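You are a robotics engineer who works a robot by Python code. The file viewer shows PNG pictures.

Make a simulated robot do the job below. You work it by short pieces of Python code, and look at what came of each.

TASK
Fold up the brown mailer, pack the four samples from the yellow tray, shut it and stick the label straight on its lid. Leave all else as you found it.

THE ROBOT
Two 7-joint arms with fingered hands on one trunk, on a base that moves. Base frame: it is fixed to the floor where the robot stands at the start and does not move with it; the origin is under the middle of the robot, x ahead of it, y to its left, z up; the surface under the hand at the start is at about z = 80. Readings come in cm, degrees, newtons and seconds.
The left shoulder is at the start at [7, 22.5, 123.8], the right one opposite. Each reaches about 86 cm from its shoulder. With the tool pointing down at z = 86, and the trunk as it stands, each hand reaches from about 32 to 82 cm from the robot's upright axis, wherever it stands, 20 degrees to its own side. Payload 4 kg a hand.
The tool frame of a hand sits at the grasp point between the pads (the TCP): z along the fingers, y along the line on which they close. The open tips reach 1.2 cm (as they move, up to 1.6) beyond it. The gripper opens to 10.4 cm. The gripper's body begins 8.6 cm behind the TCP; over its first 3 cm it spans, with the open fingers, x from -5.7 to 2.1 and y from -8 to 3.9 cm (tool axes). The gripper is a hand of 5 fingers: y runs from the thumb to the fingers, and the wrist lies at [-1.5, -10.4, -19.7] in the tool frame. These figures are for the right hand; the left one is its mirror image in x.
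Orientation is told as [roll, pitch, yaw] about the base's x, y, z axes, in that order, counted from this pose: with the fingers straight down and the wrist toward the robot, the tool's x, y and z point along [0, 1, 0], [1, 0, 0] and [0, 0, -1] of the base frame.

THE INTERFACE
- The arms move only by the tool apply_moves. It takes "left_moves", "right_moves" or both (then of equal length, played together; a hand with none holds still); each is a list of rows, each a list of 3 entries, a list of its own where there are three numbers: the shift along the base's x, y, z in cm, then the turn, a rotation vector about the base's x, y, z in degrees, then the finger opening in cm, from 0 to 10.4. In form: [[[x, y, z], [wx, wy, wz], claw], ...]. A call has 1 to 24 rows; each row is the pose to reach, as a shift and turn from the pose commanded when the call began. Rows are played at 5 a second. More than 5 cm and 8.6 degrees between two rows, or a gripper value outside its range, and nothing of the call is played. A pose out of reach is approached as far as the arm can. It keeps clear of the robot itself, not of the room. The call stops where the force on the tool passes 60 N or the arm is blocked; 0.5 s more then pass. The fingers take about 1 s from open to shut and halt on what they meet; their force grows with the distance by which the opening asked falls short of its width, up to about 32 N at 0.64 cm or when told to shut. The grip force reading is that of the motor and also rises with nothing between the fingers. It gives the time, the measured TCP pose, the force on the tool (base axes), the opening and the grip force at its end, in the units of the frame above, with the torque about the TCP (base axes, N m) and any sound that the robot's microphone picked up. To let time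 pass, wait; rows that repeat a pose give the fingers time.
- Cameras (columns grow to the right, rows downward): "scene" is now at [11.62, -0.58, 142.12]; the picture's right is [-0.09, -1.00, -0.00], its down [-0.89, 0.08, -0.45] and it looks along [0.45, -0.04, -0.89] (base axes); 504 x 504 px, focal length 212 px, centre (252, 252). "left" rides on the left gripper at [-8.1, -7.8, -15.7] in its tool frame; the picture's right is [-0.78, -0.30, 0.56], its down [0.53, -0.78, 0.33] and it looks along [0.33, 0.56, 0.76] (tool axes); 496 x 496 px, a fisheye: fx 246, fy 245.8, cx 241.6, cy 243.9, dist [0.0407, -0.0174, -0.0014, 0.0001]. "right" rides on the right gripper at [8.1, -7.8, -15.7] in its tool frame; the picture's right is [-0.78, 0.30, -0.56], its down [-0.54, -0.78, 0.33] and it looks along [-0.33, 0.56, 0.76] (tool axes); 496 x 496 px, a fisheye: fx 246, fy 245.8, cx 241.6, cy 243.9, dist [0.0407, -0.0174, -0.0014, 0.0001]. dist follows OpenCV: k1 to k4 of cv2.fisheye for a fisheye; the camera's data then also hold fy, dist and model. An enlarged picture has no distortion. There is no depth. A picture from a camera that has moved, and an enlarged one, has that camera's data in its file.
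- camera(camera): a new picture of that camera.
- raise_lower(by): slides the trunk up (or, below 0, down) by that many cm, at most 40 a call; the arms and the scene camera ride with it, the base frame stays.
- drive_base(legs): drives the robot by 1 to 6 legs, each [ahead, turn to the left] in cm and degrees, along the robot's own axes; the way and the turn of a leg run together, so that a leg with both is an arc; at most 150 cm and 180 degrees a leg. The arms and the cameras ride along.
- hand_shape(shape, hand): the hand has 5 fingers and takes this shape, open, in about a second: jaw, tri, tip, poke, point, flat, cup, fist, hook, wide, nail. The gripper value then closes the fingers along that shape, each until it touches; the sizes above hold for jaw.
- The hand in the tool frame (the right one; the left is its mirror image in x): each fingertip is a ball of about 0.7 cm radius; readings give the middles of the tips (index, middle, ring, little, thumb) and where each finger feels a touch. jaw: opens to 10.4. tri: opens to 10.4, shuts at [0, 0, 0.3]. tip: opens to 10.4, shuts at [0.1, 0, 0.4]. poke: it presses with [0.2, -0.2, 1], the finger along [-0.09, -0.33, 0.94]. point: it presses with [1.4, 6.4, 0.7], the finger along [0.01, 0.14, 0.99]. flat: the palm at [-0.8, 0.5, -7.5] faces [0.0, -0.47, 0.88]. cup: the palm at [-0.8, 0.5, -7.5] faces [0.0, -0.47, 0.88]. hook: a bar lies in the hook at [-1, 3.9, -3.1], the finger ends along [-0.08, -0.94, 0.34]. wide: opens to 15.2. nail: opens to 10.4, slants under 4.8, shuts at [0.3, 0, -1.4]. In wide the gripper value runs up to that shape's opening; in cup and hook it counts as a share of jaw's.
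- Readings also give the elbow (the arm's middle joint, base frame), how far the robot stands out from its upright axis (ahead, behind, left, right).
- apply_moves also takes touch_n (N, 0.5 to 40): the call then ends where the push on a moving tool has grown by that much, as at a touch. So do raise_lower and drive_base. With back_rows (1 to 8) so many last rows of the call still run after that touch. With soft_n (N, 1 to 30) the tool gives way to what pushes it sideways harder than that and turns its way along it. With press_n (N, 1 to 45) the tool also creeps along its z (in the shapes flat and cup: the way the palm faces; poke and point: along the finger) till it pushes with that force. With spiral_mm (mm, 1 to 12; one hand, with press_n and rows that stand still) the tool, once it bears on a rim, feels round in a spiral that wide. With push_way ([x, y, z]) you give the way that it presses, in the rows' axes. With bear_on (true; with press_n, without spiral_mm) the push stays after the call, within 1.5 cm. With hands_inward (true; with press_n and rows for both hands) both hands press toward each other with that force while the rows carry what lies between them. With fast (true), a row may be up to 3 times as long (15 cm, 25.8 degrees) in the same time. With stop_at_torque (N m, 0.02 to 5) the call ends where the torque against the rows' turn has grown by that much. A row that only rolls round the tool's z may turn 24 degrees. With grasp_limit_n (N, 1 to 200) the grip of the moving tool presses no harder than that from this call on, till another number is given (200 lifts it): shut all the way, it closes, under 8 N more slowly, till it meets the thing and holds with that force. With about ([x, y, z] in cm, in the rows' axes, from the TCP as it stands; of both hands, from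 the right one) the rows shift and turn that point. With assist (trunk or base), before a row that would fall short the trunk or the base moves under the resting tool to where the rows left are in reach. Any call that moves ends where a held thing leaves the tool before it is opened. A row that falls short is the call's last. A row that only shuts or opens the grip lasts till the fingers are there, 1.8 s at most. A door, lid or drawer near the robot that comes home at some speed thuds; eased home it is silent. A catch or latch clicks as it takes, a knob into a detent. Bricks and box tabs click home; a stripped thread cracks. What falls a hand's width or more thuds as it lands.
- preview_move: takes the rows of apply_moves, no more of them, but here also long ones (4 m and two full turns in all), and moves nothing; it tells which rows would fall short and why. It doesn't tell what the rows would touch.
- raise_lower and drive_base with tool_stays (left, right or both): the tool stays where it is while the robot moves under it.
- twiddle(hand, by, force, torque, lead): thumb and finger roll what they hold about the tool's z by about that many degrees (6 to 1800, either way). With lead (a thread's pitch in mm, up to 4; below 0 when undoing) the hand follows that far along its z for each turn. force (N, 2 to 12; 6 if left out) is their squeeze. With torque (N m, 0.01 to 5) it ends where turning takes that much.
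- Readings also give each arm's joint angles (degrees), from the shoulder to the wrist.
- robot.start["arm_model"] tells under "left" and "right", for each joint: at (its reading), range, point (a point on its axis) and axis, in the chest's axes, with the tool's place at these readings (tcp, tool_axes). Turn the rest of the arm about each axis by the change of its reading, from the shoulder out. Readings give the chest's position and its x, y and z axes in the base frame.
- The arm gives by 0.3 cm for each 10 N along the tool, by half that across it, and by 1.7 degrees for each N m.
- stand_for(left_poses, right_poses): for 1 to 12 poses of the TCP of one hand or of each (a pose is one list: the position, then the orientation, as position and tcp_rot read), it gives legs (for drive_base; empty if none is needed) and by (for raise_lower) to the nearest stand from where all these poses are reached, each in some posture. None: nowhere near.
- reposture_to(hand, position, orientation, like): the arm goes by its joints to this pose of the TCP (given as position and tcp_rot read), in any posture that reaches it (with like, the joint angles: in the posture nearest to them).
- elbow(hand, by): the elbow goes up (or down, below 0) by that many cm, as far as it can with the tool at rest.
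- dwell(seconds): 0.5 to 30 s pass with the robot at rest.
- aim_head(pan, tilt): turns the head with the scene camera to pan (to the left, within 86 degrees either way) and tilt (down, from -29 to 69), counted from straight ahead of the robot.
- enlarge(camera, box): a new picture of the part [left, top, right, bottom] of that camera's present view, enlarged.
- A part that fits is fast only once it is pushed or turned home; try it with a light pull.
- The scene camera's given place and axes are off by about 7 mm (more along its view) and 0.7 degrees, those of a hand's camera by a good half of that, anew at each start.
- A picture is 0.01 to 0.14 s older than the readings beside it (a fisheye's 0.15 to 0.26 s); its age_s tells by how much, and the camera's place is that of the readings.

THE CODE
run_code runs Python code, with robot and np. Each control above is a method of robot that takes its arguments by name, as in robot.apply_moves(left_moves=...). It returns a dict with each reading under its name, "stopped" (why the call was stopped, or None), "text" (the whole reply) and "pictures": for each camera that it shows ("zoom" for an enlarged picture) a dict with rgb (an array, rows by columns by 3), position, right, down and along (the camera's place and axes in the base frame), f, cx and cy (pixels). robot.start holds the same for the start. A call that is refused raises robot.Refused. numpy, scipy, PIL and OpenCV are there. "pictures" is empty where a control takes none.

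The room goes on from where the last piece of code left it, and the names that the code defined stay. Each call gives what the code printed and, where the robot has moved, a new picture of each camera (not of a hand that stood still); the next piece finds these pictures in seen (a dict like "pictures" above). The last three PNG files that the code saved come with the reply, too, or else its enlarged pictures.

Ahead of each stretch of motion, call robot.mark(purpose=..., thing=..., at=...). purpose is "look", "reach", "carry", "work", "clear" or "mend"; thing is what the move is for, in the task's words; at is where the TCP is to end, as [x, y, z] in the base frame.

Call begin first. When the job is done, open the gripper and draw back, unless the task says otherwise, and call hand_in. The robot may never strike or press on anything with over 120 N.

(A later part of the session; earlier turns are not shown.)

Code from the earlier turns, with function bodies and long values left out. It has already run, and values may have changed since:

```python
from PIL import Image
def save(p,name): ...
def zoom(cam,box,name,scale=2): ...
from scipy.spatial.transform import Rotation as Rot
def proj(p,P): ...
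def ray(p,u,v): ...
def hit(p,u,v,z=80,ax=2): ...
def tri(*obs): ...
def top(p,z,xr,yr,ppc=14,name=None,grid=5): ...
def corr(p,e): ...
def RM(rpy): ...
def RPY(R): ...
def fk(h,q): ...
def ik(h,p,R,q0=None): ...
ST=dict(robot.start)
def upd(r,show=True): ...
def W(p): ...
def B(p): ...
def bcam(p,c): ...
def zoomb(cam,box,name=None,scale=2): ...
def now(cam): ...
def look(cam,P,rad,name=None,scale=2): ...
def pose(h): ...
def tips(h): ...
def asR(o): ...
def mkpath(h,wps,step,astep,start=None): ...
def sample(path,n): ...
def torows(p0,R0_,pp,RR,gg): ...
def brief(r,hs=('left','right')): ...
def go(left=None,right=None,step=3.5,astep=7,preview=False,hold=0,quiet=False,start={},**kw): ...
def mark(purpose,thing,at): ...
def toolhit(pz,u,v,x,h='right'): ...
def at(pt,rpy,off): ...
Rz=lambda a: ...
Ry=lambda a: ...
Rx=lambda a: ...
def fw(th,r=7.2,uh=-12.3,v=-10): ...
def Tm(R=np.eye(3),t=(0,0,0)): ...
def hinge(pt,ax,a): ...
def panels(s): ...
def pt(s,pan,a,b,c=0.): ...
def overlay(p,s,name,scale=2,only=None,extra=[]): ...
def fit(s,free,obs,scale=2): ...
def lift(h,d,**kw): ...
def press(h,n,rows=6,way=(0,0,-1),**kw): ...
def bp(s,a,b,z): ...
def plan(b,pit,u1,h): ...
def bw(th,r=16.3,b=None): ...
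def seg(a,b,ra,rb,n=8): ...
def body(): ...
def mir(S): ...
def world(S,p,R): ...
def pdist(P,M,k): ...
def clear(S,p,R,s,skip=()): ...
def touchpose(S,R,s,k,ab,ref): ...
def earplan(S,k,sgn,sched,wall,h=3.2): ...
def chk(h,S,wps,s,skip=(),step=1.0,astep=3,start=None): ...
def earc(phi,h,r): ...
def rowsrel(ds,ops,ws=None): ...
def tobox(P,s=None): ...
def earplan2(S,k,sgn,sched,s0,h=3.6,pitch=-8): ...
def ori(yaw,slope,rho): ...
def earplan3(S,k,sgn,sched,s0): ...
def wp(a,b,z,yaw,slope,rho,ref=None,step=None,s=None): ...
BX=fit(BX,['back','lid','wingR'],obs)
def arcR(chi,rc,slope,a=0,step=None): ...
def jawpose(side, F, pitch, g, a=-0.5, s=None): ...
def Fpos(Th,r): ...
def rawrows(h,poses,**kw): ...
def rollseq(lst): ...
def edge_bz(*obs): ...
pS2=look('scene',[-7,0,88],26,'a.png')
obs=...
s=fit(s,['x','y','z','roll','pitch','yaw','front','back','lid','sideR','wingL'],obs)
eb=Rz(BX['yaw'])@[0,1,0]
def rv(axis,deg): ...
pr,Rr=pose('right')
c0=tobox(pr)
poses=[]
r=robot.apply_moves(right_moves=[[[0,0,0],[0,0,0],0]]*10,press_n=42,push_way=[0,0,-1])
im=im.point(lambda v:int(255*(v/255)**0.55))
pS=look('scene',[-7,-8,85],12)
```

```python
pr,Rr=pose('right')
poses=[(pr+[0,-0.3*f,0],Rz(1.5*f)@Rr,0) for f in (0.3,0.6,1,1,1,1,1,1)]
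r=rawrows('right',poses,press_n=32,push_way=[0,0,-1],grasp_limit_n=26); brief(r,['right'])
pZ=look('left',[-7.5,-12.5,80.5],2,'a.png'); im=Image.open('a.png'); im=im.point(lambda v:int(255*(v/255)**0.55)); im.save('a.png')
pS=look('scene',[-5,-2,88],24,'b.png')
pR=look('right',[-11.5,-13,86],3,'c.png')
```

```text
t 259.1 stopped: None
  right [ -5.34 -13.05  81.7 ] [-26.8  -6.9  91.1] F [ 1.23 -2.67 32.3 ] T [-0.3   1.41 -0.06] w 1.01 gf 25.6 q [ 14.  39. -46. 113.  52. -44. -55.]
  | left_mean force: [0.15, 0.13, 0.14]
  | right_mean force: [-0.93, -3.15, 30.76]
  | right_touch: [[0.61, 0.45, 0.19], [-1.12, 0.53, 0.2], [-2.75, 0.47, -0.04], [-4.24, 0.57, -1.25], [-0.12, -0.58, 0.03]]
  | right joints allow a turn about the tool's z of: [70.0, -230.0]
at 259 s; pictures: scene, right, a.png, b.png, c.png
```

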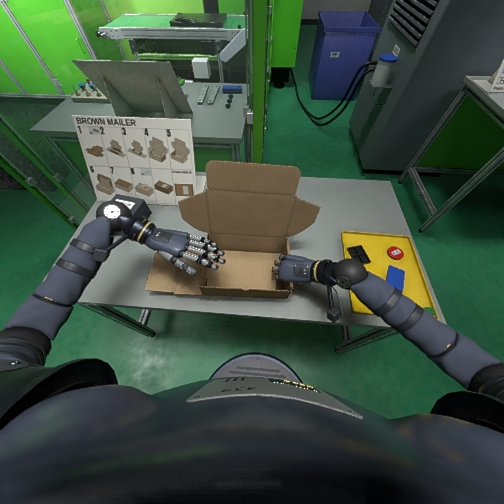

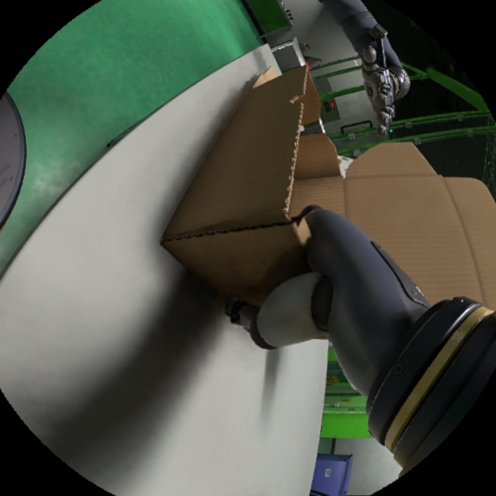

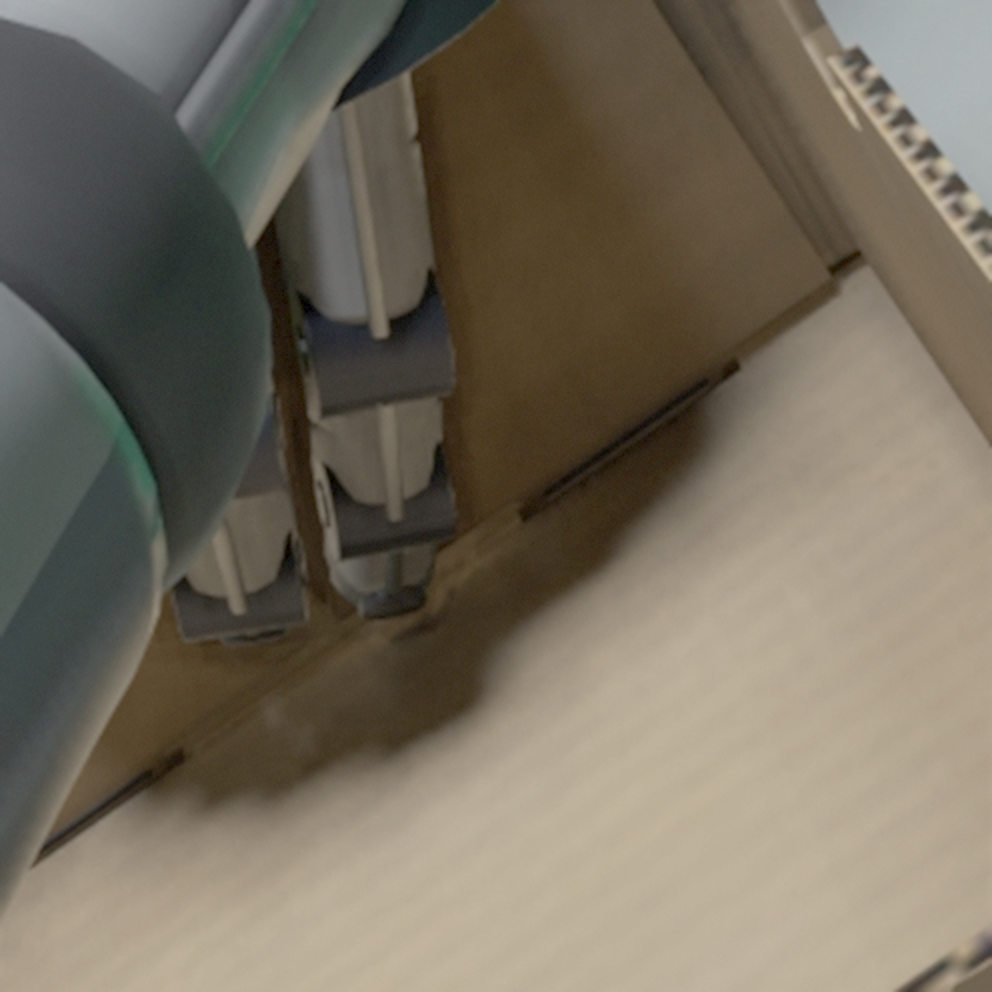

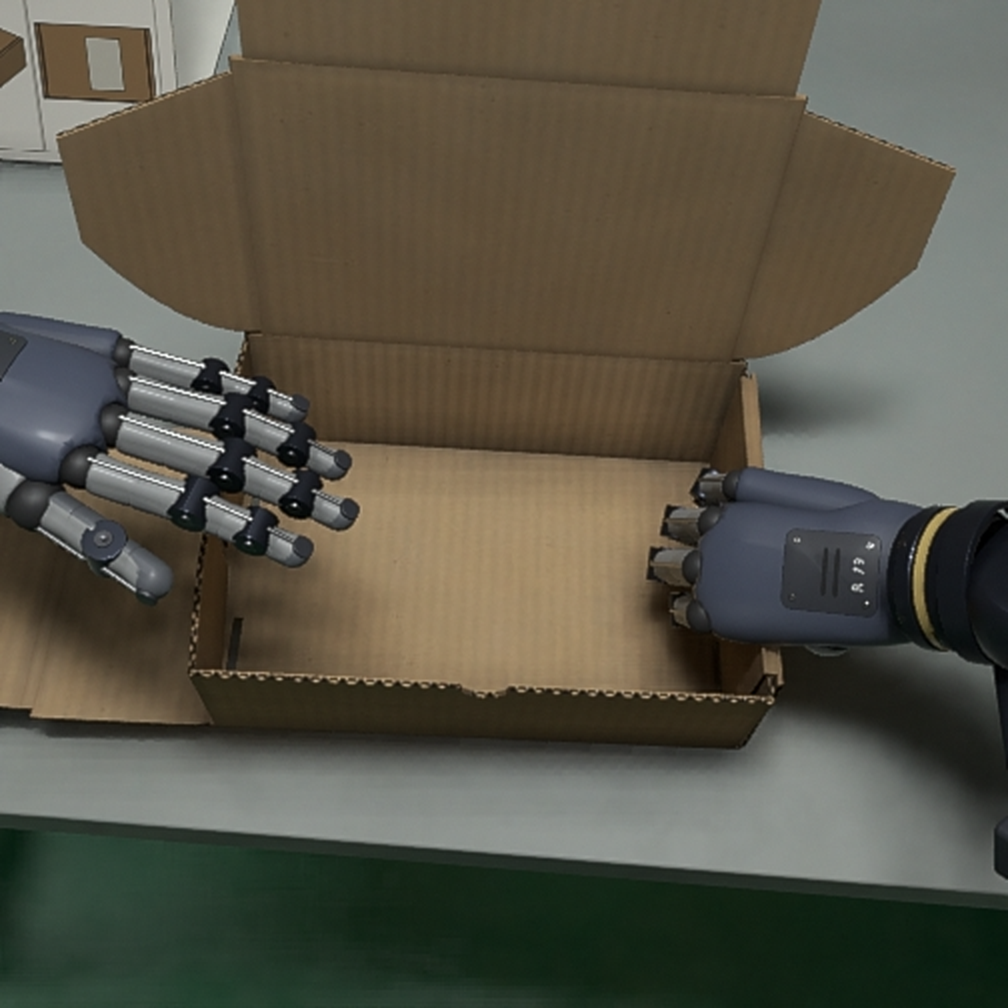

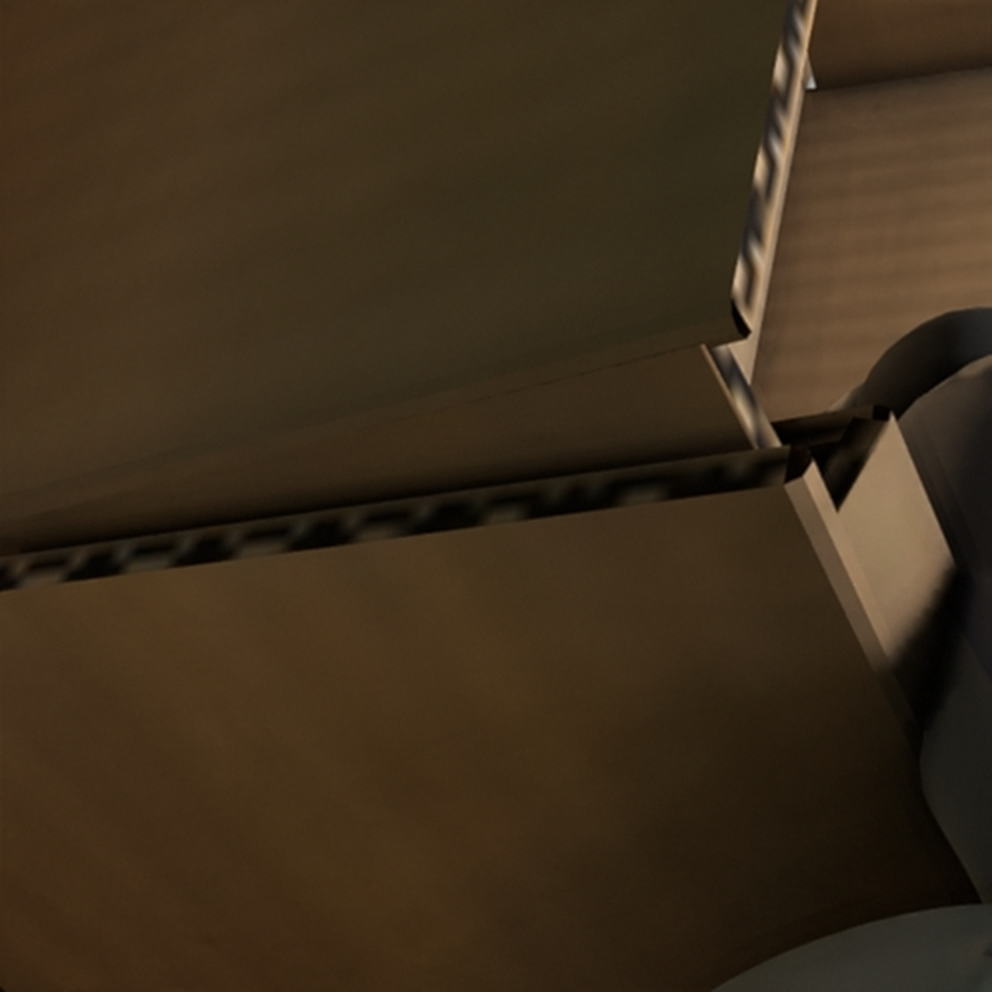

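```python
r=robot.apply_moves(right_moves=[[[0,0,0],[0,0,0],0]]*8,press_n=45,push_way=[0,0,-1],grasp_limit_n=6); upd(r,False); brief(r,['right'])
pZ=look('left',[-7.5,-12.5,80.5],2,'a.png'); im=Image.open('a.png'); im=im.point(lambda v:int(255*(v/255)**0.55)); im.save('a.png')
pR=look('right',[-11.5,-13,88],1.5,'c.png'); im=Image.open('c.png'); im=im.point(lambda v:int(255*(v/255)**0.55)); im.save('c.png')
```

```text
t 261.0 stopped: None
  right [ -5.39 -12.76  81.75] [-26.6  -7.   91.1] F [-1.61 -2.5  43.  ] T [-0.44  1.7  -0.08] w 1.22 gf 6.4 q [ 15.  38. -46. 113.  52. -44. -55.]
  | left_mean force: [0.01, -0.19, 0.0]
  | right_mean force: [-1.07, -2.44, 42.01]
  | right_touch: [[0.75, 0.62, 0.67], -, [-2.81, 0.39, 0.02], [-4.32, 0.65, -1.33], [-0.09, -0.71, 0.25]]
  | right joints allow a turn about the tool's z of: [70.0, -230.0]
at 261 s; pictures: scene, a.png, c.png
```

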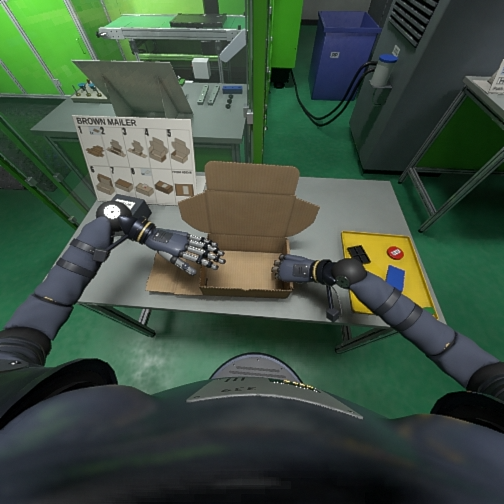

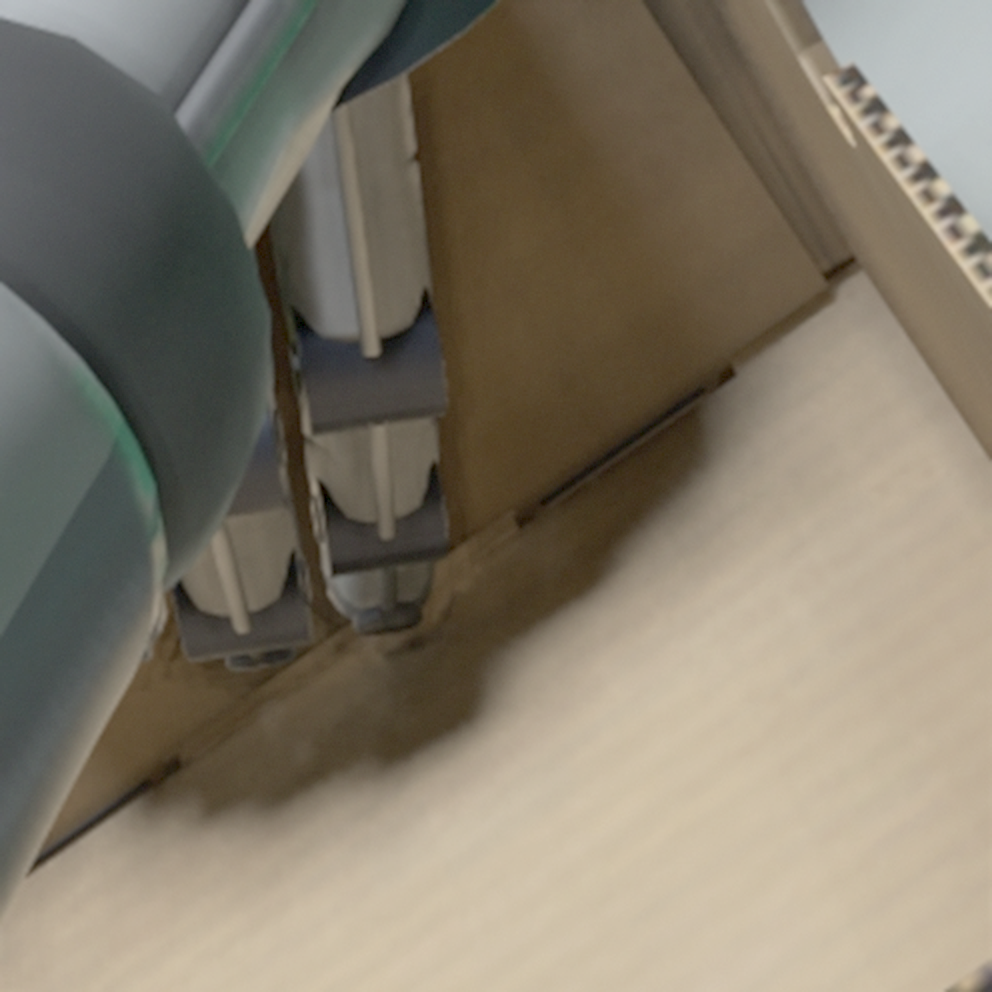

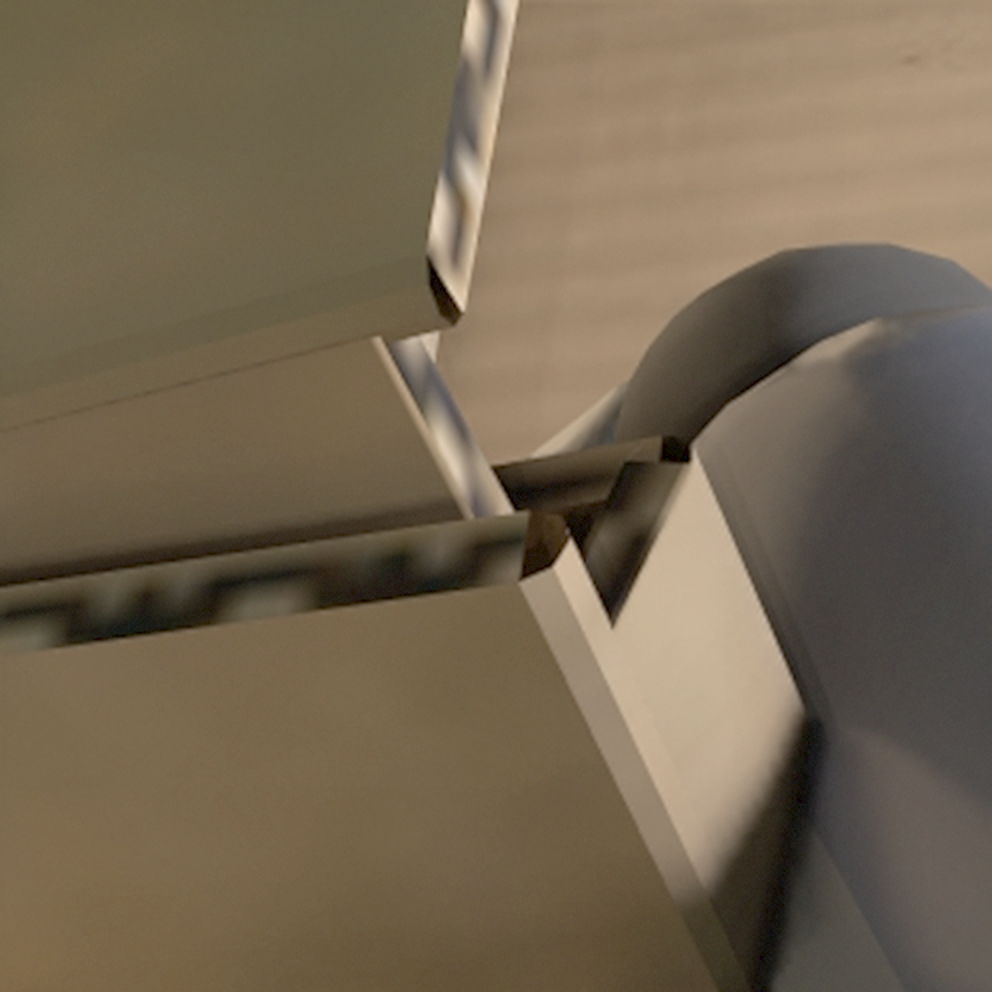

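```python
rows=[[[0,0,-d],[0,0,0],0] for d in [0.15,0.3,0.45]+[0.5]*17]
r=robot.apply_moves(right_moves=rows,grasp_limit_n=12); upd(r,False); brief(r,['right'])
pZ=look('left',[-7.5,-12.5,80.5],2,'a.png'); im=Image.open('a.png'); im=im.point(lambda v:int(255*(v/255)**0.55)); im.save('a.png')
pR=look('right',[-11.5,-13,88],1.5,'c.png'); im=Image.open('c.png'); im=im.point(lambda v:int(255*(v/255)**0.55)); im.save('c.png')
pS=look('scene',[-5,-2,88],24,'b.png')
```

```text
t 265.1 stopped: None
  right [ -5.46 -12.66  81.56] [-26.6  -7.3  90.9] F [-0.92 -1.59 52.2 ] T [-0.52  1.9  -0.22] w 0.95 gf 11.7 q [ 14.  38. -46. 113.  52. -44. -55.]
  | left_mean force: [-0.08, 0.17, 0.13]
  | right_mean force: [-2.06, -1.12, 52.3]
  | right_touch: [[0.93, 0.61, 0.88], [-1.05, 0.29, 0.14], -, [-4.28, 0.47, -1.26], [-0.11, -0.71, 0.25]]
  | right joints allow a turn about the tool's z of: [70.0, -230.0]
at 265 s; pictures: scene, a.png, c.png, b.png
```

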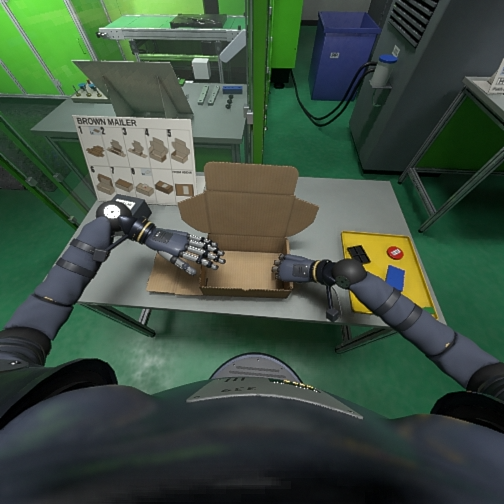

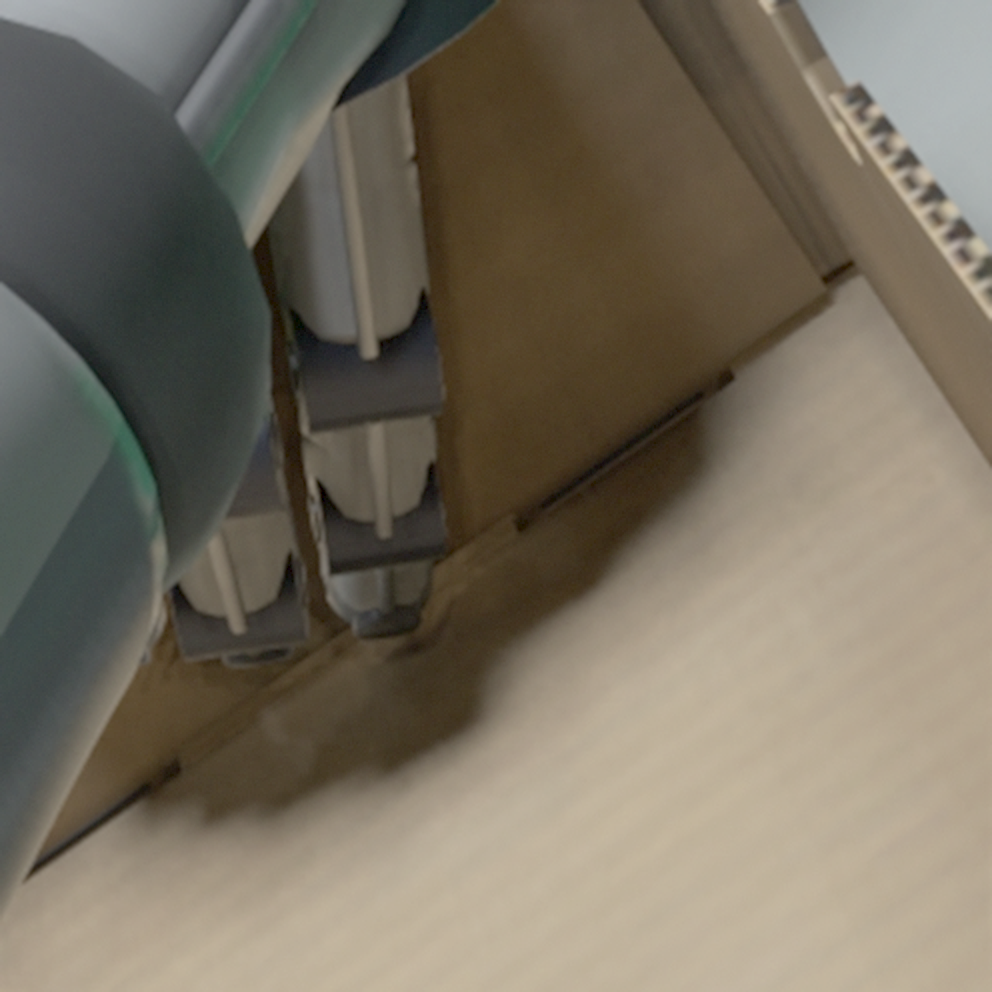

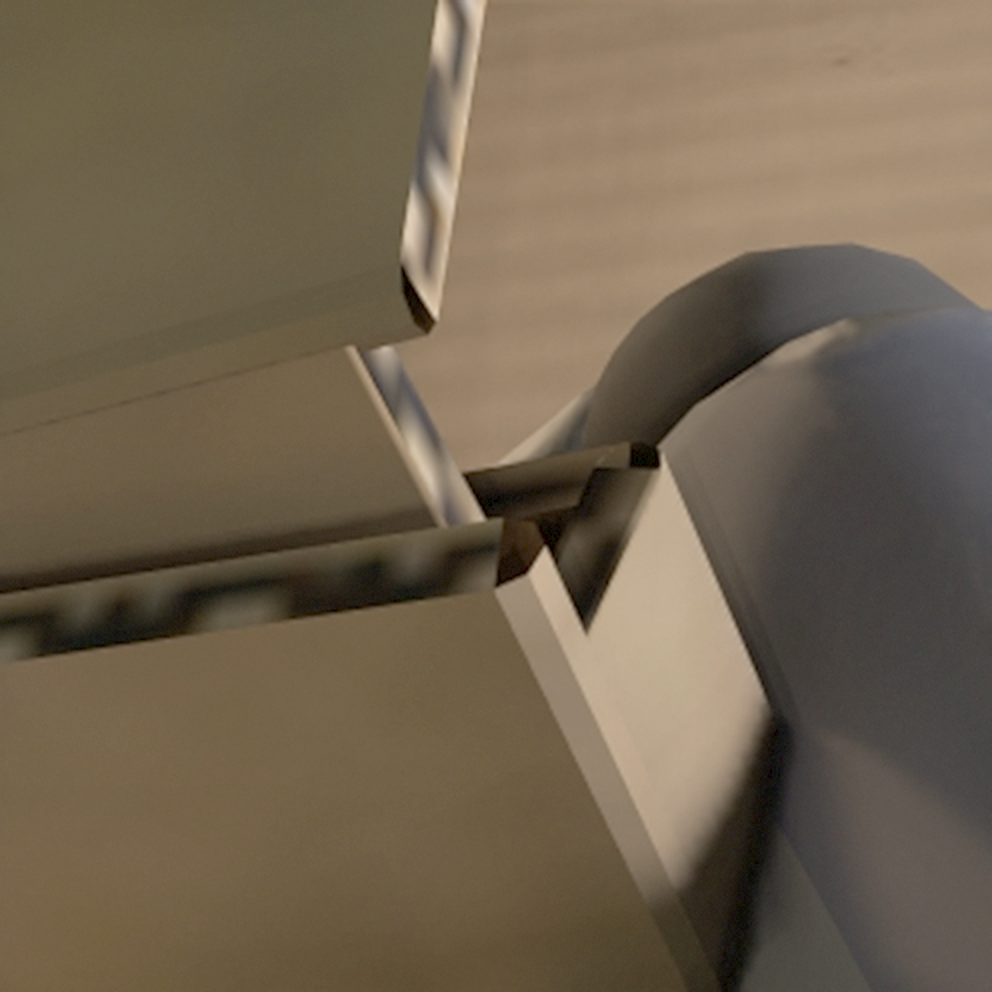

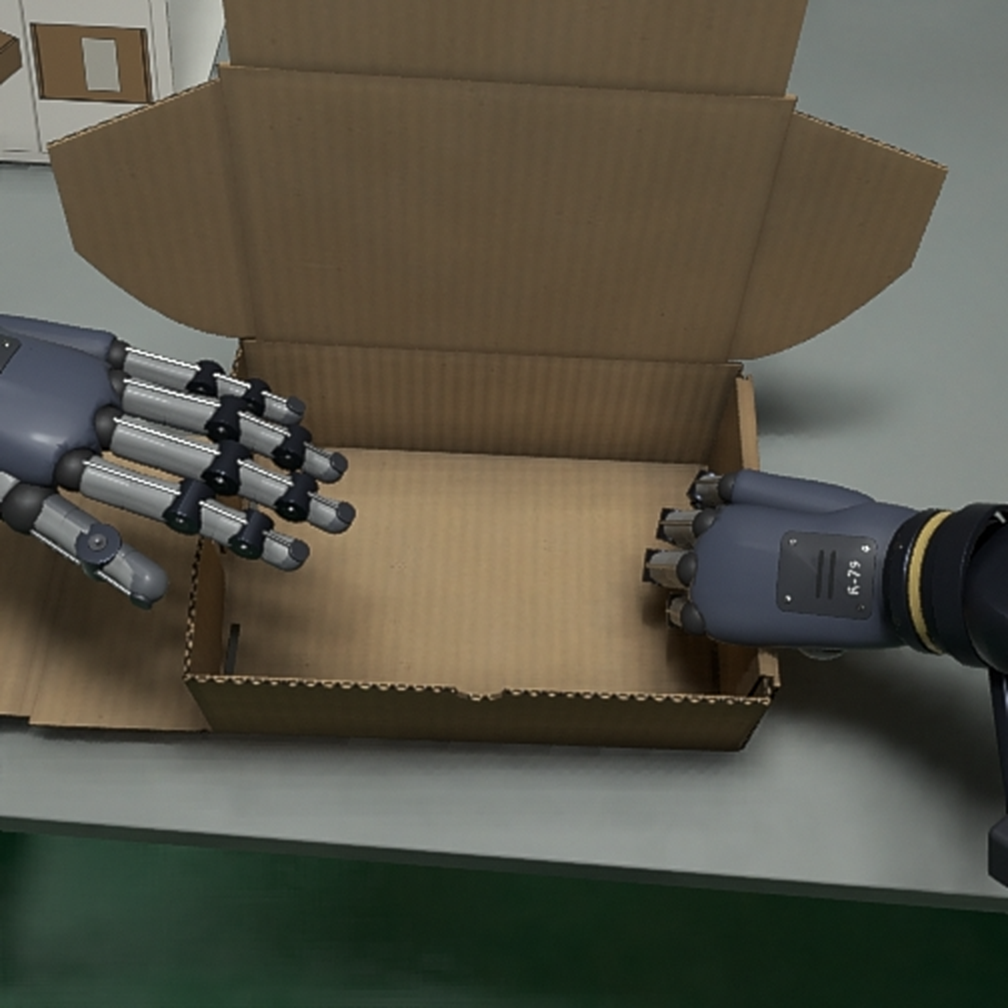

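```python
print({k:v for k,v in ST.items() if not k.startswith(('left_','right_')) and k not in('text',)})
s=dict(BX); s.update(roll=3,z=0.6,x=-4,yaw=2)
obs=[(pS,'floor',-8.2,-12.85,741,750),(pS,'front',-16.5,12.6,186,677),(pS,'front',-16.5,-12.6,769,702),(pS,'back',16.5,-12.6,743,362),(pS,'back',16.5,12.6,241,340),(pS,'lid',32.65,-11.8,796,97),(pS,'lid',32.65,11.8,218,65),(pS,'sideL',-8.28,12.85,208,731),(pS,'sideL',-8.28,21.25,29,724),(pS,'sideR',-8.28,-21.25,779,687),(pS,'sideR',8.28,-21.25,751,377),(pS,'wingL',29.25,19.1,48,147),(pS,'wingR',29.25,-19.1,947,171),(pS,'floor',-2.63,12.2,235,624)]
s=fit(s,['x','y','z','roll','pitch','yaw','front','back','lid','sideR','wingL'],obs); overlay(pS,s,'b.png')
print(pt(s,'floor',0,12.85),pt(s,'floor',0,-12.85)); SB=s
pR=look('right',pt(s,'floor',-8.2,-12.6),1.5,'c.png'); im=Image.open('c.png'); im=im.point(lambda v:int(255*(v/255)**0.5)); im.save('c.png')
pS3=look('scene',pt(s,'floor',6,-12.3,8),1.5,'a.png')
```

```text
{'stopped': None, 'clock': 265.1, 'trunk travel left (down, up)': [-73.4, 20.6], 'robot x, y, heading': [-5.24, 0.74, -14.6], 'stands out': [48.6, 27.0, 52.8, 49.6], 'chest position': [-6.21, 1.01, 123.96], 'chest axes': [[0.9665, -0.2567, 0.0043], [0.2567, 0.9665, -0.0006], [-0.004, 0.0017, 1.0]], 'head pan, tilt': [5.0, 58.0], 'pictures': {'scene': {'position': array([ 11.62,  -0.58, 142.12]), 'right': array([-0.09, -1.  , -0.  ]), 'down': array([-0.89,  0.08, -0.45]), 'along': array([ 0.45, -0.04, -0.89]), 'f': 211.7, 'cx': 252.0, 'cy': 252.0, 'age_s': 0.04, 'rgb': array([[[137, 162, 144],
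        [109, 125, 116],
        [112, 125, 120],
        ...,
        [ 35,  41,  39],
        [ 36,  43,  40],
        [ 36,  44,  41]],

       [[110, 158, 109],
        [129, 159, 132],
        [106, 122, 112],
        ...,
        [ 36,  42,  40],
        [ 36,  43,  41],
        [ 36,  43,  42]],

       [[ 88, 158,  78],
        [118, 164, 115],
        [130, 153, 134],
        ...,
        [ 36,  42,  41],
        [ 37,  43,  42],
        [ 36,  42,  42]],

       ...,

       [[ 30,  34,  42],
        [ 31,  35,  42],
        [ 30,  34,  41],
        ...,
        [ 59,  63,  73],
        [ 60,  64,  74],
        [ 59,  63,  74]],

       [[ 29,  34,  41],
        [ 31,  35,  42],
        [ 32,  36,  43],
        ...,
        [ 59,  63,  73],
        [ 61,  65,  75],
        [ 59,  63,  74]],

       [[ 30,  35,  41],
        [ 30,  35,  42],
        [ 30,  35,  42],
        ...,
        [ 59,  62,  72],
        [ 60,  63,  73],
        [ 59,  63,  73]]], shape=(504, 504, 3), dtype=uint8)}, 'right': {'position': array([ 34.14, -20.85, 114.29]), 'right': array([ 0.29, -0.78,  0.56]), 'down': array([-0.78, -0.53, -0.33]), 'along': array([ 0.55, -0.33, -0.76]), 'f': 246.0, 'cx': 241.6, 'cy': 243.9, 'fy': 245.8, 'dist': array([ 0.04, -0.02, -0.  ,  0.  ]), 'model': 'fisheye', 'age_s': 0.167, 'rgb': array([[[0, 0, 0],
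        [0, 0, 0],
        [1, 2, 2],
        ...,
        [0, 0, 1],
        [0, 0, 0],
        [0, 0, 1]],

       [[0, 0, 0],
        [0, 0, 0],
        [0, 1, 0],
        ...,
        [0, 0, 0],
        [1, 1, 1],
        [0, 0, 0]],

       [[1, 0, 0],
        [0, 0, 0],
        [1, 1, 0],
        ...,
        [0, 0, 0],
        [1, 1, 0],
        [0, 1, 0]],

       ...,

       [[0, 0, 0],
        [0, 0, 0],
        [0, 1, 0],
        ...,
        [1, 1, 0],
        [0, 1, 0],
        [1, 1, 1]],

       [[0, 0, 0],
        [0, 1, 0],
        [0, 1, 0],
        ...,
        [0, 0, 0],
        [0, 0, 0],
        [0, 1, 0]],

       [[0, 0, 0],
        [0, 0, 0],
        [0, 2, 0],
        ...,
        [0, 0, 0],
        [0, 2, 1],
        [0, 0, 0]]], shape=(496, 496, 3), dtype=uint8)}, 'left': {'position': array([ 36.67,   6.29, 115.  ]), 'right': array([-0.3 , -0.78, -0.56]), 'down': array([-0.78,  0.54, -0.33]), 'along': array([ 0.56,  0.33, -0.76]), 'f': 246.0, 'cx': 241.6, 'cy': 243.9, 'fy': 245.8, 'dist': array([ 0.04, -0.02, -0.  ,  0.  ]), 'model': 'fisheye', 'age_s': 0.195, 'rgb': array([[[0, 0, 0],
        [0, 0, 0],
        [1, 1, 0],
        ...,
        [0, 1, 1],
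        [0, 0, 0],
        [0, 0, 0]],

       [[0, 0, 0],
        [0, 1, 0],
        [0, 0, 0],
        ...,
        [0, 0, 0],
        [0, 1, 1],
        [0, 0, 0]],

       [[0, 0, 0],
        [0, 0, 0],
        [0, 0, 1],
        ...,
        [0, 0, 0],
        [0, 0, 0],
        [0, 0, 1]],

       ...,

       [[0, 1, 0],
        [0, 0, 0],
        [1, 1, 1],
        ...,
        [0, 0, 0],
        [0, 0, 0],
        [0, 0, 0]],

       [[0, 1, 0],
        [0, 0, 0],
        [0, 0, 0],
        ...,
        [0, 0, 0],
        [0, 0, 0],
        [0, 0, 0]],

       [[0, 0, 1],
        [0, 0, 0],
        [1, 0, 0],
        ...,
        [0, 0, 0],
        [1, 0, 0],
        [0, 0, 0]]], shape=(496, 496, 3), dtype=uint8)}}, 'arm_model': {'left': {'at': [16.36, -2.54, -13.78, 134.95, -7.89, -115.17, 8.71], 'range': [[-66.0, 170.0], [-23.0, 147.0], [-147.0, 147.0], [2.0, 144.0], [-164.0, 164.0], [-115.0, 115.0], [-172.0, 172.0]], 'point': [[6.98, 15.52, 0.01], [6.98, 22.52, 0.0], [9.77, 22.08, -9.48], [18.13, 20.57, -31.06], [24.39, 18.82, -23.3], [34.06, 15.93, -4.8], [37.37, 15.93, -9.19]], 'axis': [[0.0, -1.0, 0.0001], [0.9595, 0.0, 0.2818], [-0.2815, 0.0445, 0.9585], [-0.2407, -0.9703, -0.0256], [-0.4585, 0.1369, -0.8781], [-0.121, -0.9885, -0.091], [-0.6018, 0.0001, 0.7986]], 'slides': [False, False, False, False, False, False, False], 'tcp': [44.5, 14.43, -24.52], 'tool_axes': [[0.0001, 1.0, -0.0001], [1.0, -0.0001, 0.0], [0.0, -0.0001, -1.0]]}, 'right': {'at': [50.69, 82.09, -62.12, 138.94, 45.64, -67.37, 63.7], 'range': [[-66.0, 170.0], [-23.0, 147.0], [-147.0, 147.0], [2.0, 144.0], [-164.0, 164.0], [-115.0, 115.0], [-172.0, 172.0]], 'point': [[6.98, -15.48, 0.01], [6.98, -22.48, 0.01], [8.04, -32.29, -0.85], [12.44, -54.93, -3.25], [19.6, -47.84, -4.25], [31.39,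 -30.42, -5.54], [34.7, -30.42, -9.93]], 'axis': [[0.0, -1.0, 0.0001], [-0.6334, -0.0001, -0.7739], [0.1065, -0.9905, -0.087], [0.2014, -0.0642, 0.9774], [0.5593, 0.8267, -0.0609], [0.7157, -0.4445, 0.5387], [0.6013, -0.0003, -0.799]], 'slides': [False, False, False, False, False, False, False], 'tcp': [41.82, -28.92, -25.27], 'tool_axes': [[0.0014, 1.0, 0.0008], [1.0, -0.0014, -0.0007], [-0.0007, 0.0008, -1.0]]}}, "left joints allow a turn about the tool's z of": [130.0, -200.0], "right joints allow a turn about the tool's z of": [70.0, -230.0], 'stopped in row 3 (left hand)': "the force on the tool changed by as much as was asked; the commanded pose now lies on the row's line, as far along as the tool got", 'stopped in row 7 (right hand)': 'the held thing left the tool; the commanded pose is now the measured one', 'stopped in row 4 (right hand)': "the force on the tool changed by as much as was asked; the commanded pose now lies on the row's line, as far along as the tool got", 'stopped in row 1 (right hand)': 'the held thing left the tool; the commanded pose is now the measured one', 'stopped in row 3 (right hand)': "the force on the tool changed by as much as was asked; the commanded pose now lies on the row's line, as far along as the tool got", 'stopped in row 8 (right hand)': "the force on the tool changed by as much as was asked; the commanded pose now lies on the row's line, as far along as the tool got"}
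{'x': -5.73, 'y': -0.64, 'z': 0.78, 'roll': 3.49, 'pitch': -0.13, 'yaw': 3.38, 'front': 84.79, 'back': 83.53, 'lid': 0.25, 'sideR': 89.17, 'wingL': 12.71} res cm [0.13 0.09 0.08 0.07 0.1  0.02 0.05 0.03 0.11 0.05 0.07 0.02 0.06 0.12]
[-6.49 12.16 81.66] [ -4.97 -13.44  80.1 ]
at 265 s; pictures: b.png, c.png, a.png
```

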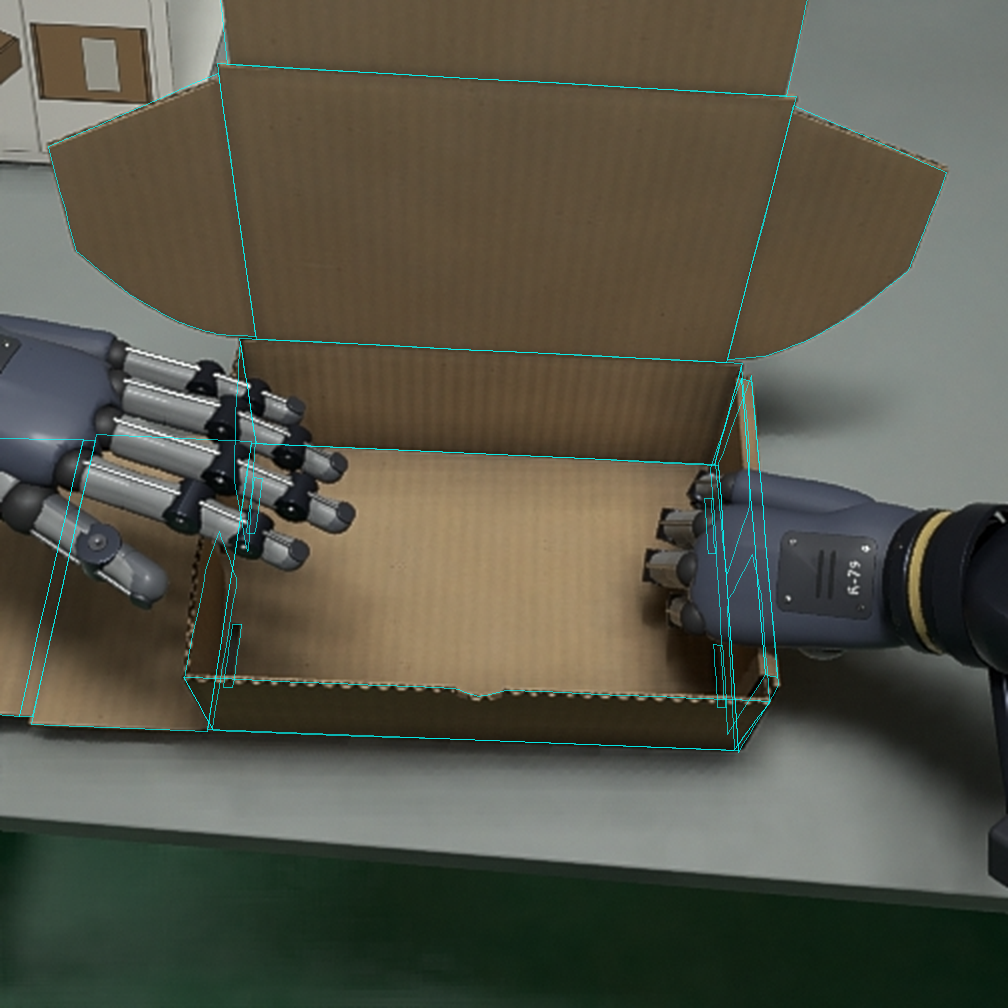

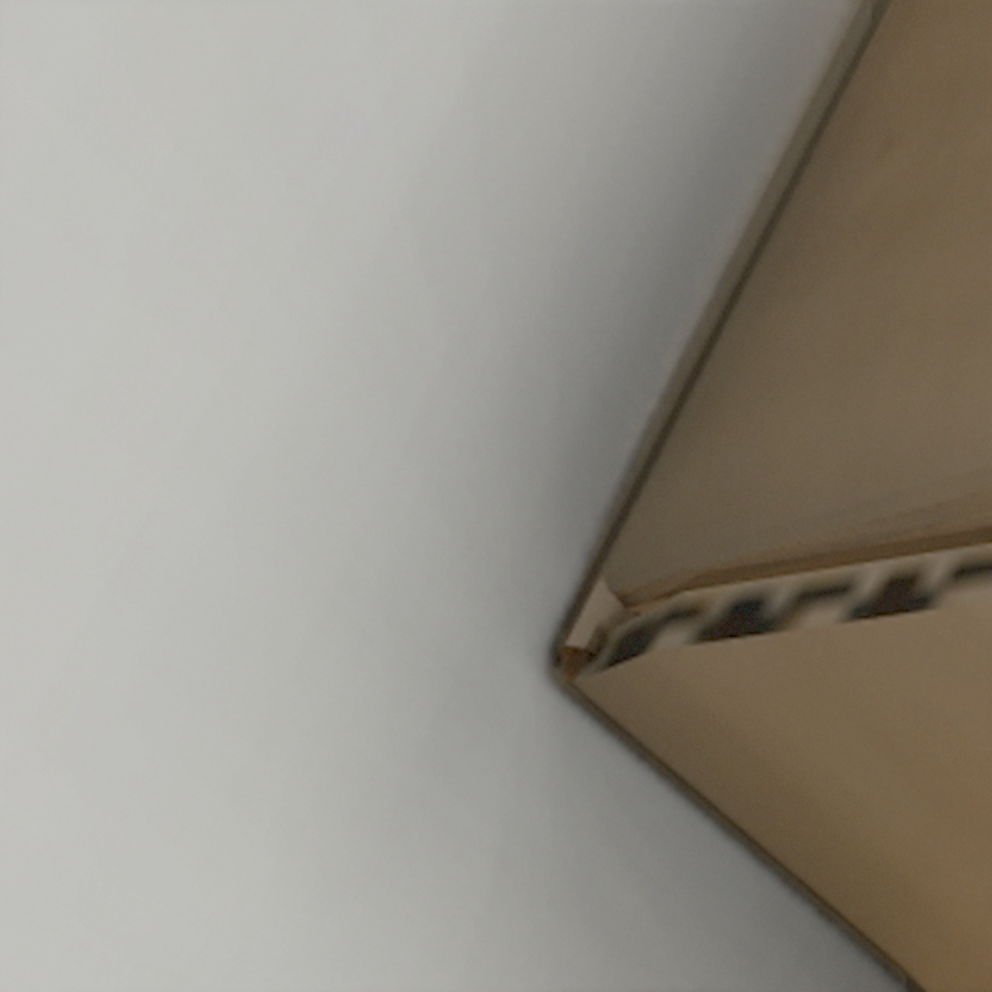

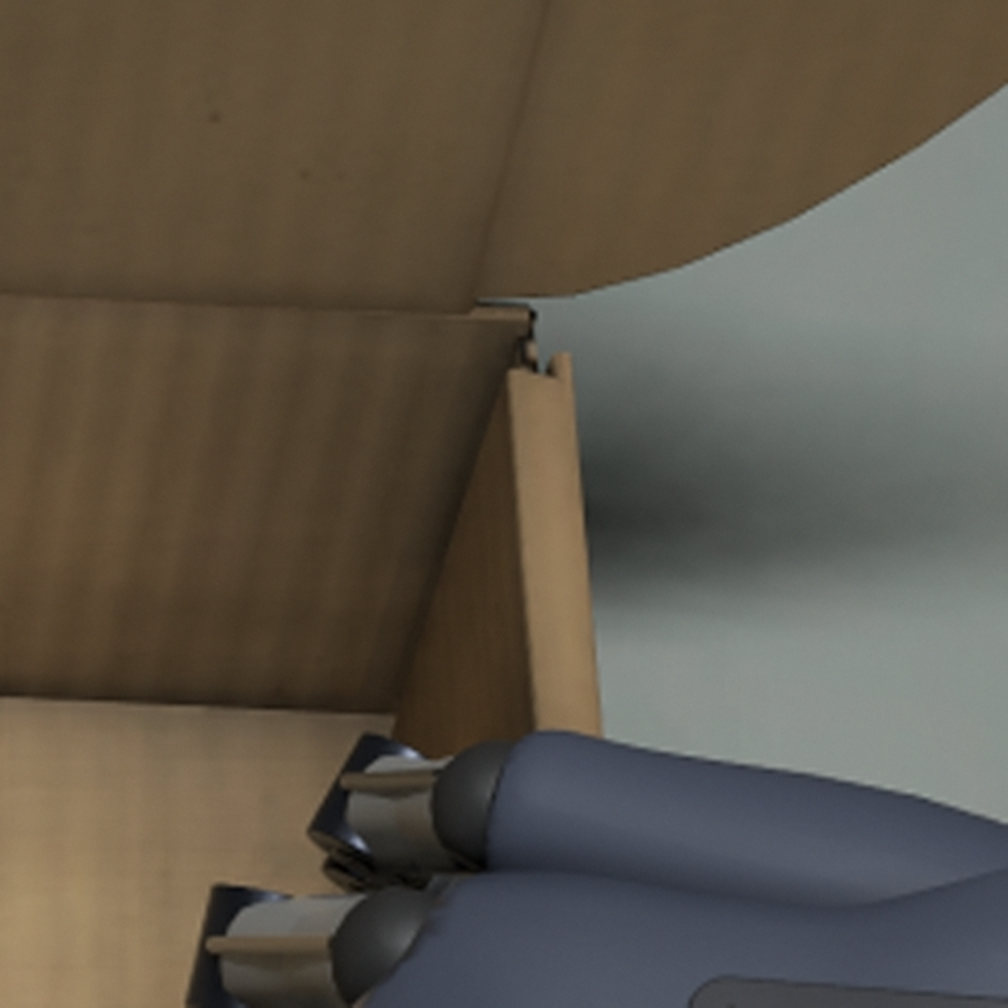

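```python
BX.update(x=-5.73,y=-0.62,yaw=3.38,front=84.8,back=83.5,lid=0.2,wingL=12.7,sideR=89)
ea=Rz(BX['yaw'])@[1,0,0]; eb=Rz(BX['yaw'])@[0,1,0]
pr,Rr=pose('right')
poses=[(pr+[0,0,0.9*f],rv(ea,-3.0*f)@Rr,0) for f in (0.33,0.66,1,1,1)]
r=rawrows('right',poses,press_n=14,push_way=[0,0,-1],grasp_limit_n=9,bear_on=True); brief(r,['right'])
CT=np.array([-3.0,3.35,-5.38]); CL=np.array([5.2,3.0,-6.7])
oL=lambda roll:[roll,-26,-94+BX['yaw']]
w=[(at(bp(BX,-5.0,12.7,91.0),oL(-4),CT),oL(-4)),(at(bp(BX,-5.0,12.7,88.9),oL(-4),CT),oL(-4),None,1.2)]
print('little',tobox(w[-1][0]+RM(oL(-4))@CL))
mark('mend','left ears of the mailer',w[-1][0])
r=go(w,None,quiet=True); brief(r)
pS=look('scene',[-6,0,86],20); overlay(pS,BX,'b.png')
```

```text
t 266.3 stopped: None
  right [ -5.26 -13.06  81.76] [-27.3  -3.9  91.4] F [ 1.51  0.92 11.2 ] T [-0.21  0.79 -0.06] w 0.95 gf 9.5 q [ 15.  38. -47. 114.  47. -48. -52.]
  | left_mean force: [-0.06, -0.09, -0.34]
  | right_mean force: [0.78, 1.27, 10.19]
  | right_still pressing with: 14
  | right_touch: [[0.61, 0.3, 0.21], [-1.09, 0.39, 0.25], [-2.75, 0.4, -0.05], [-4.36, 0.46, -1.28], [-0.04, -0.66, 0.16]]
  | right joints allow a turn about the tool's z of: [70.0, -230.0]
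little [ 3.3  12.76 89.42]
t 267.7 stopped: None
  left [-8.93 12.37 82.33] [ -4.2 -26.2 -90.5] F [-1.49 -1.02  1.6 ] T [-0.02 -0.01  0.02] w 9.6 gf 0.0 q [  7.  37. -14.  90. 101. -83. -84.]
  right [ -5.31 -12.85  81.76] [-27.3  -3.4  90.9] F [-0.71  2.29 13.1 ] T [-0.49  0.81 -0.31] w 0.87 gf 8.5 q [ 15.  38. -47. 114.  46. -48. -52.]
  | left_touch: [-, -, -, -, [-2.53, 2.62, -6.24]]
  | right_still pressing with: 14
  | right_touch: [[0.61, 0.31, 0.27], [-1.08, 0.3, 0.25], [-2.85, 0.42, -0.06], [-4.3, 0.48, -1.14], [-0.01, -0.59, 0.31]]
  | left joints allow a turn about the tool's z of: [120.0, -160.0]
at 268 s; pictures: scene, right, left, b.png
```

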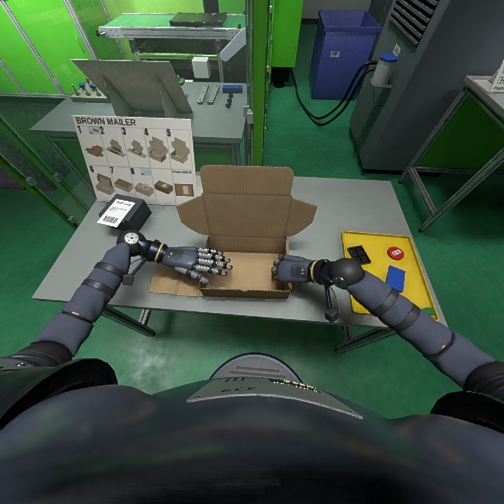

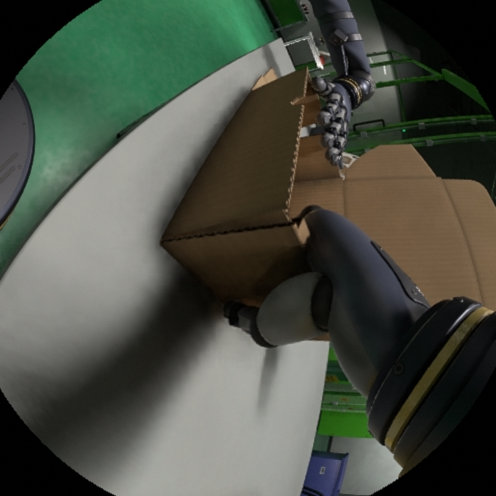

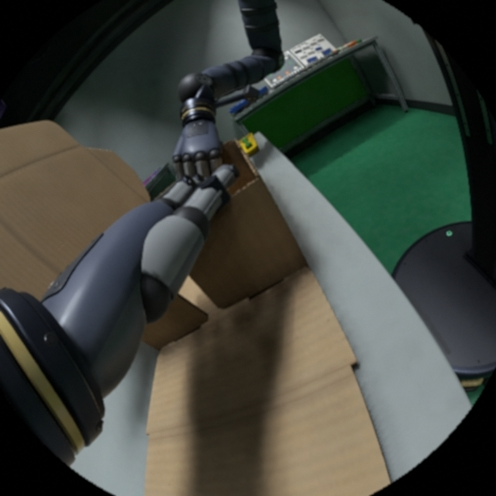

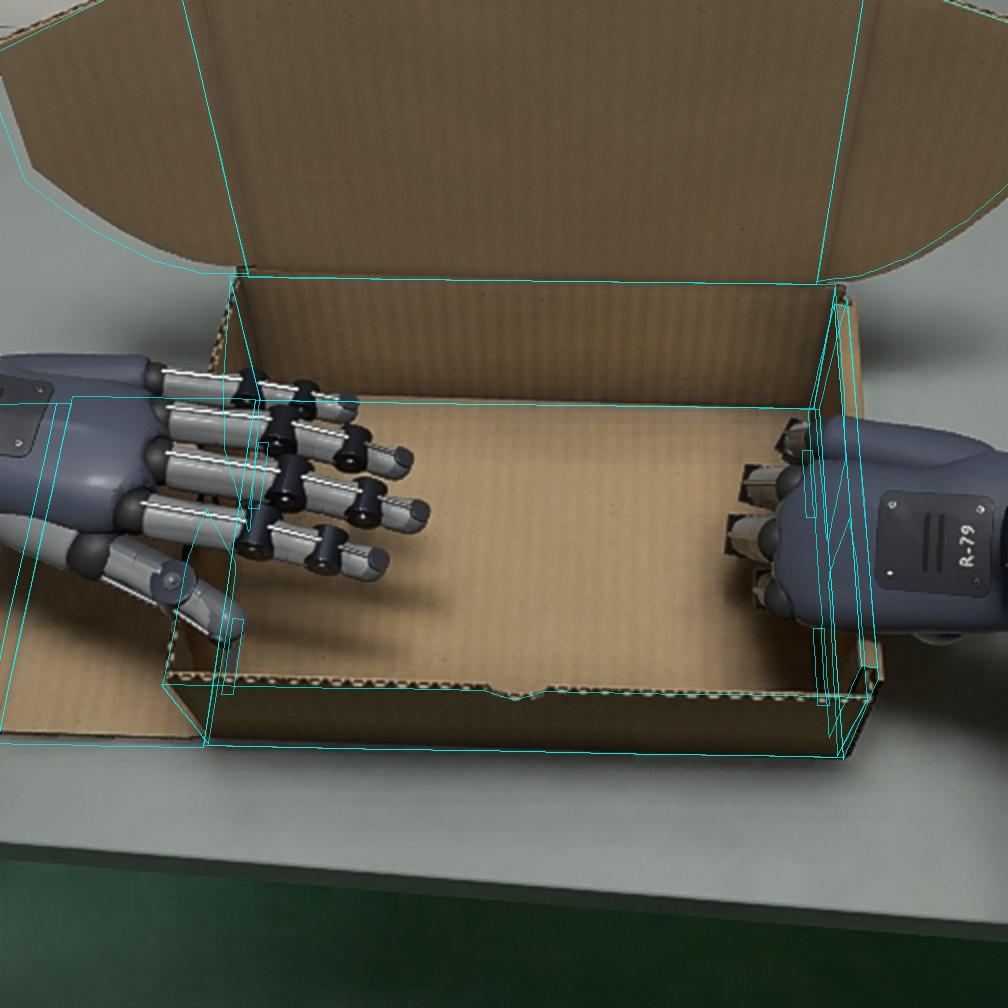

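```python
BX.update(x=-5.6,y=-0.8,yaw=2.7); ea=Rz(BX['yaw'])@[1,0,0]; eb=Rz(BX['yaw'])@[0,1,0]
pl,Rl=pose('left')
poses=[(pl+d*ea+[0,0,-z],Rl,10.4) for d,z in [(0,0.3),(0,0.5),(0,0.6),(0.15,0.65),(0.35,0.72),(0.55,0.8),(0.75,0.88),(0.95,0.96),(1.05,1.0),(1.05,1.0)]]
r=rawrows('left',poses,press_n=13,push_way=[0,0,-1],bear_on=True); brief(r)
pl,Rl=pose('left'); print('thumb',tobox(pl+Rl@[-2.53,2.62,-6.24]),'little',tobox(pl+Rl@CL))
pS=look('scene',[-6,0,86],20); overlay(pS,BX,'b.png')
pR=look('right',[-11.5,-13,88],1.5,'c.png'); im=Image.open('c.png'); im=im.point(lambda v:int(255*(v/255)**0.55)); im.save('c.png')
```

```text
t 270.2 stopped: None
  left [-7.75 12.44 81.43] [ -4.4 -26.4 -90.4] F [-1.   -0.89 14.7 ] T [-0.11  0.4  -0.02] w 9.6 gf 0.0 q [  9.  36. -15.  86. 100. -84. -85.]
  right [ -5.34 -12.82  81.76] [-27.1  -3.2  90.9] F [ 1.37  5.33 13.4 ] T [-0.66  0.87 -0.36] w 0.87 gf 8.4 q [ 15.  37. -47. 114.  46. -49. -51.]
  | left_still pressing with: 13
  | left_touch: [-, -, -, -, [-3.59, 3.32, -5.36]]
  | right_still pressing with: 14
  | right_touch: [[0.62, 0.3, 0.28], [-1.14, 0.29, 0.3], [-2.78, 0.4, -0.02], [-4.34, 0.5, -1.2], [-0.08, -0.73, 0.27]]
  | left joints allow a turn about the tool's z of: [110.0, -170.0]
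thumb [-3.54 13.94 88.34] little [ 4.17 13.12 88.39]
at 270 s; pictures: scene, left, b.png, c.png
```

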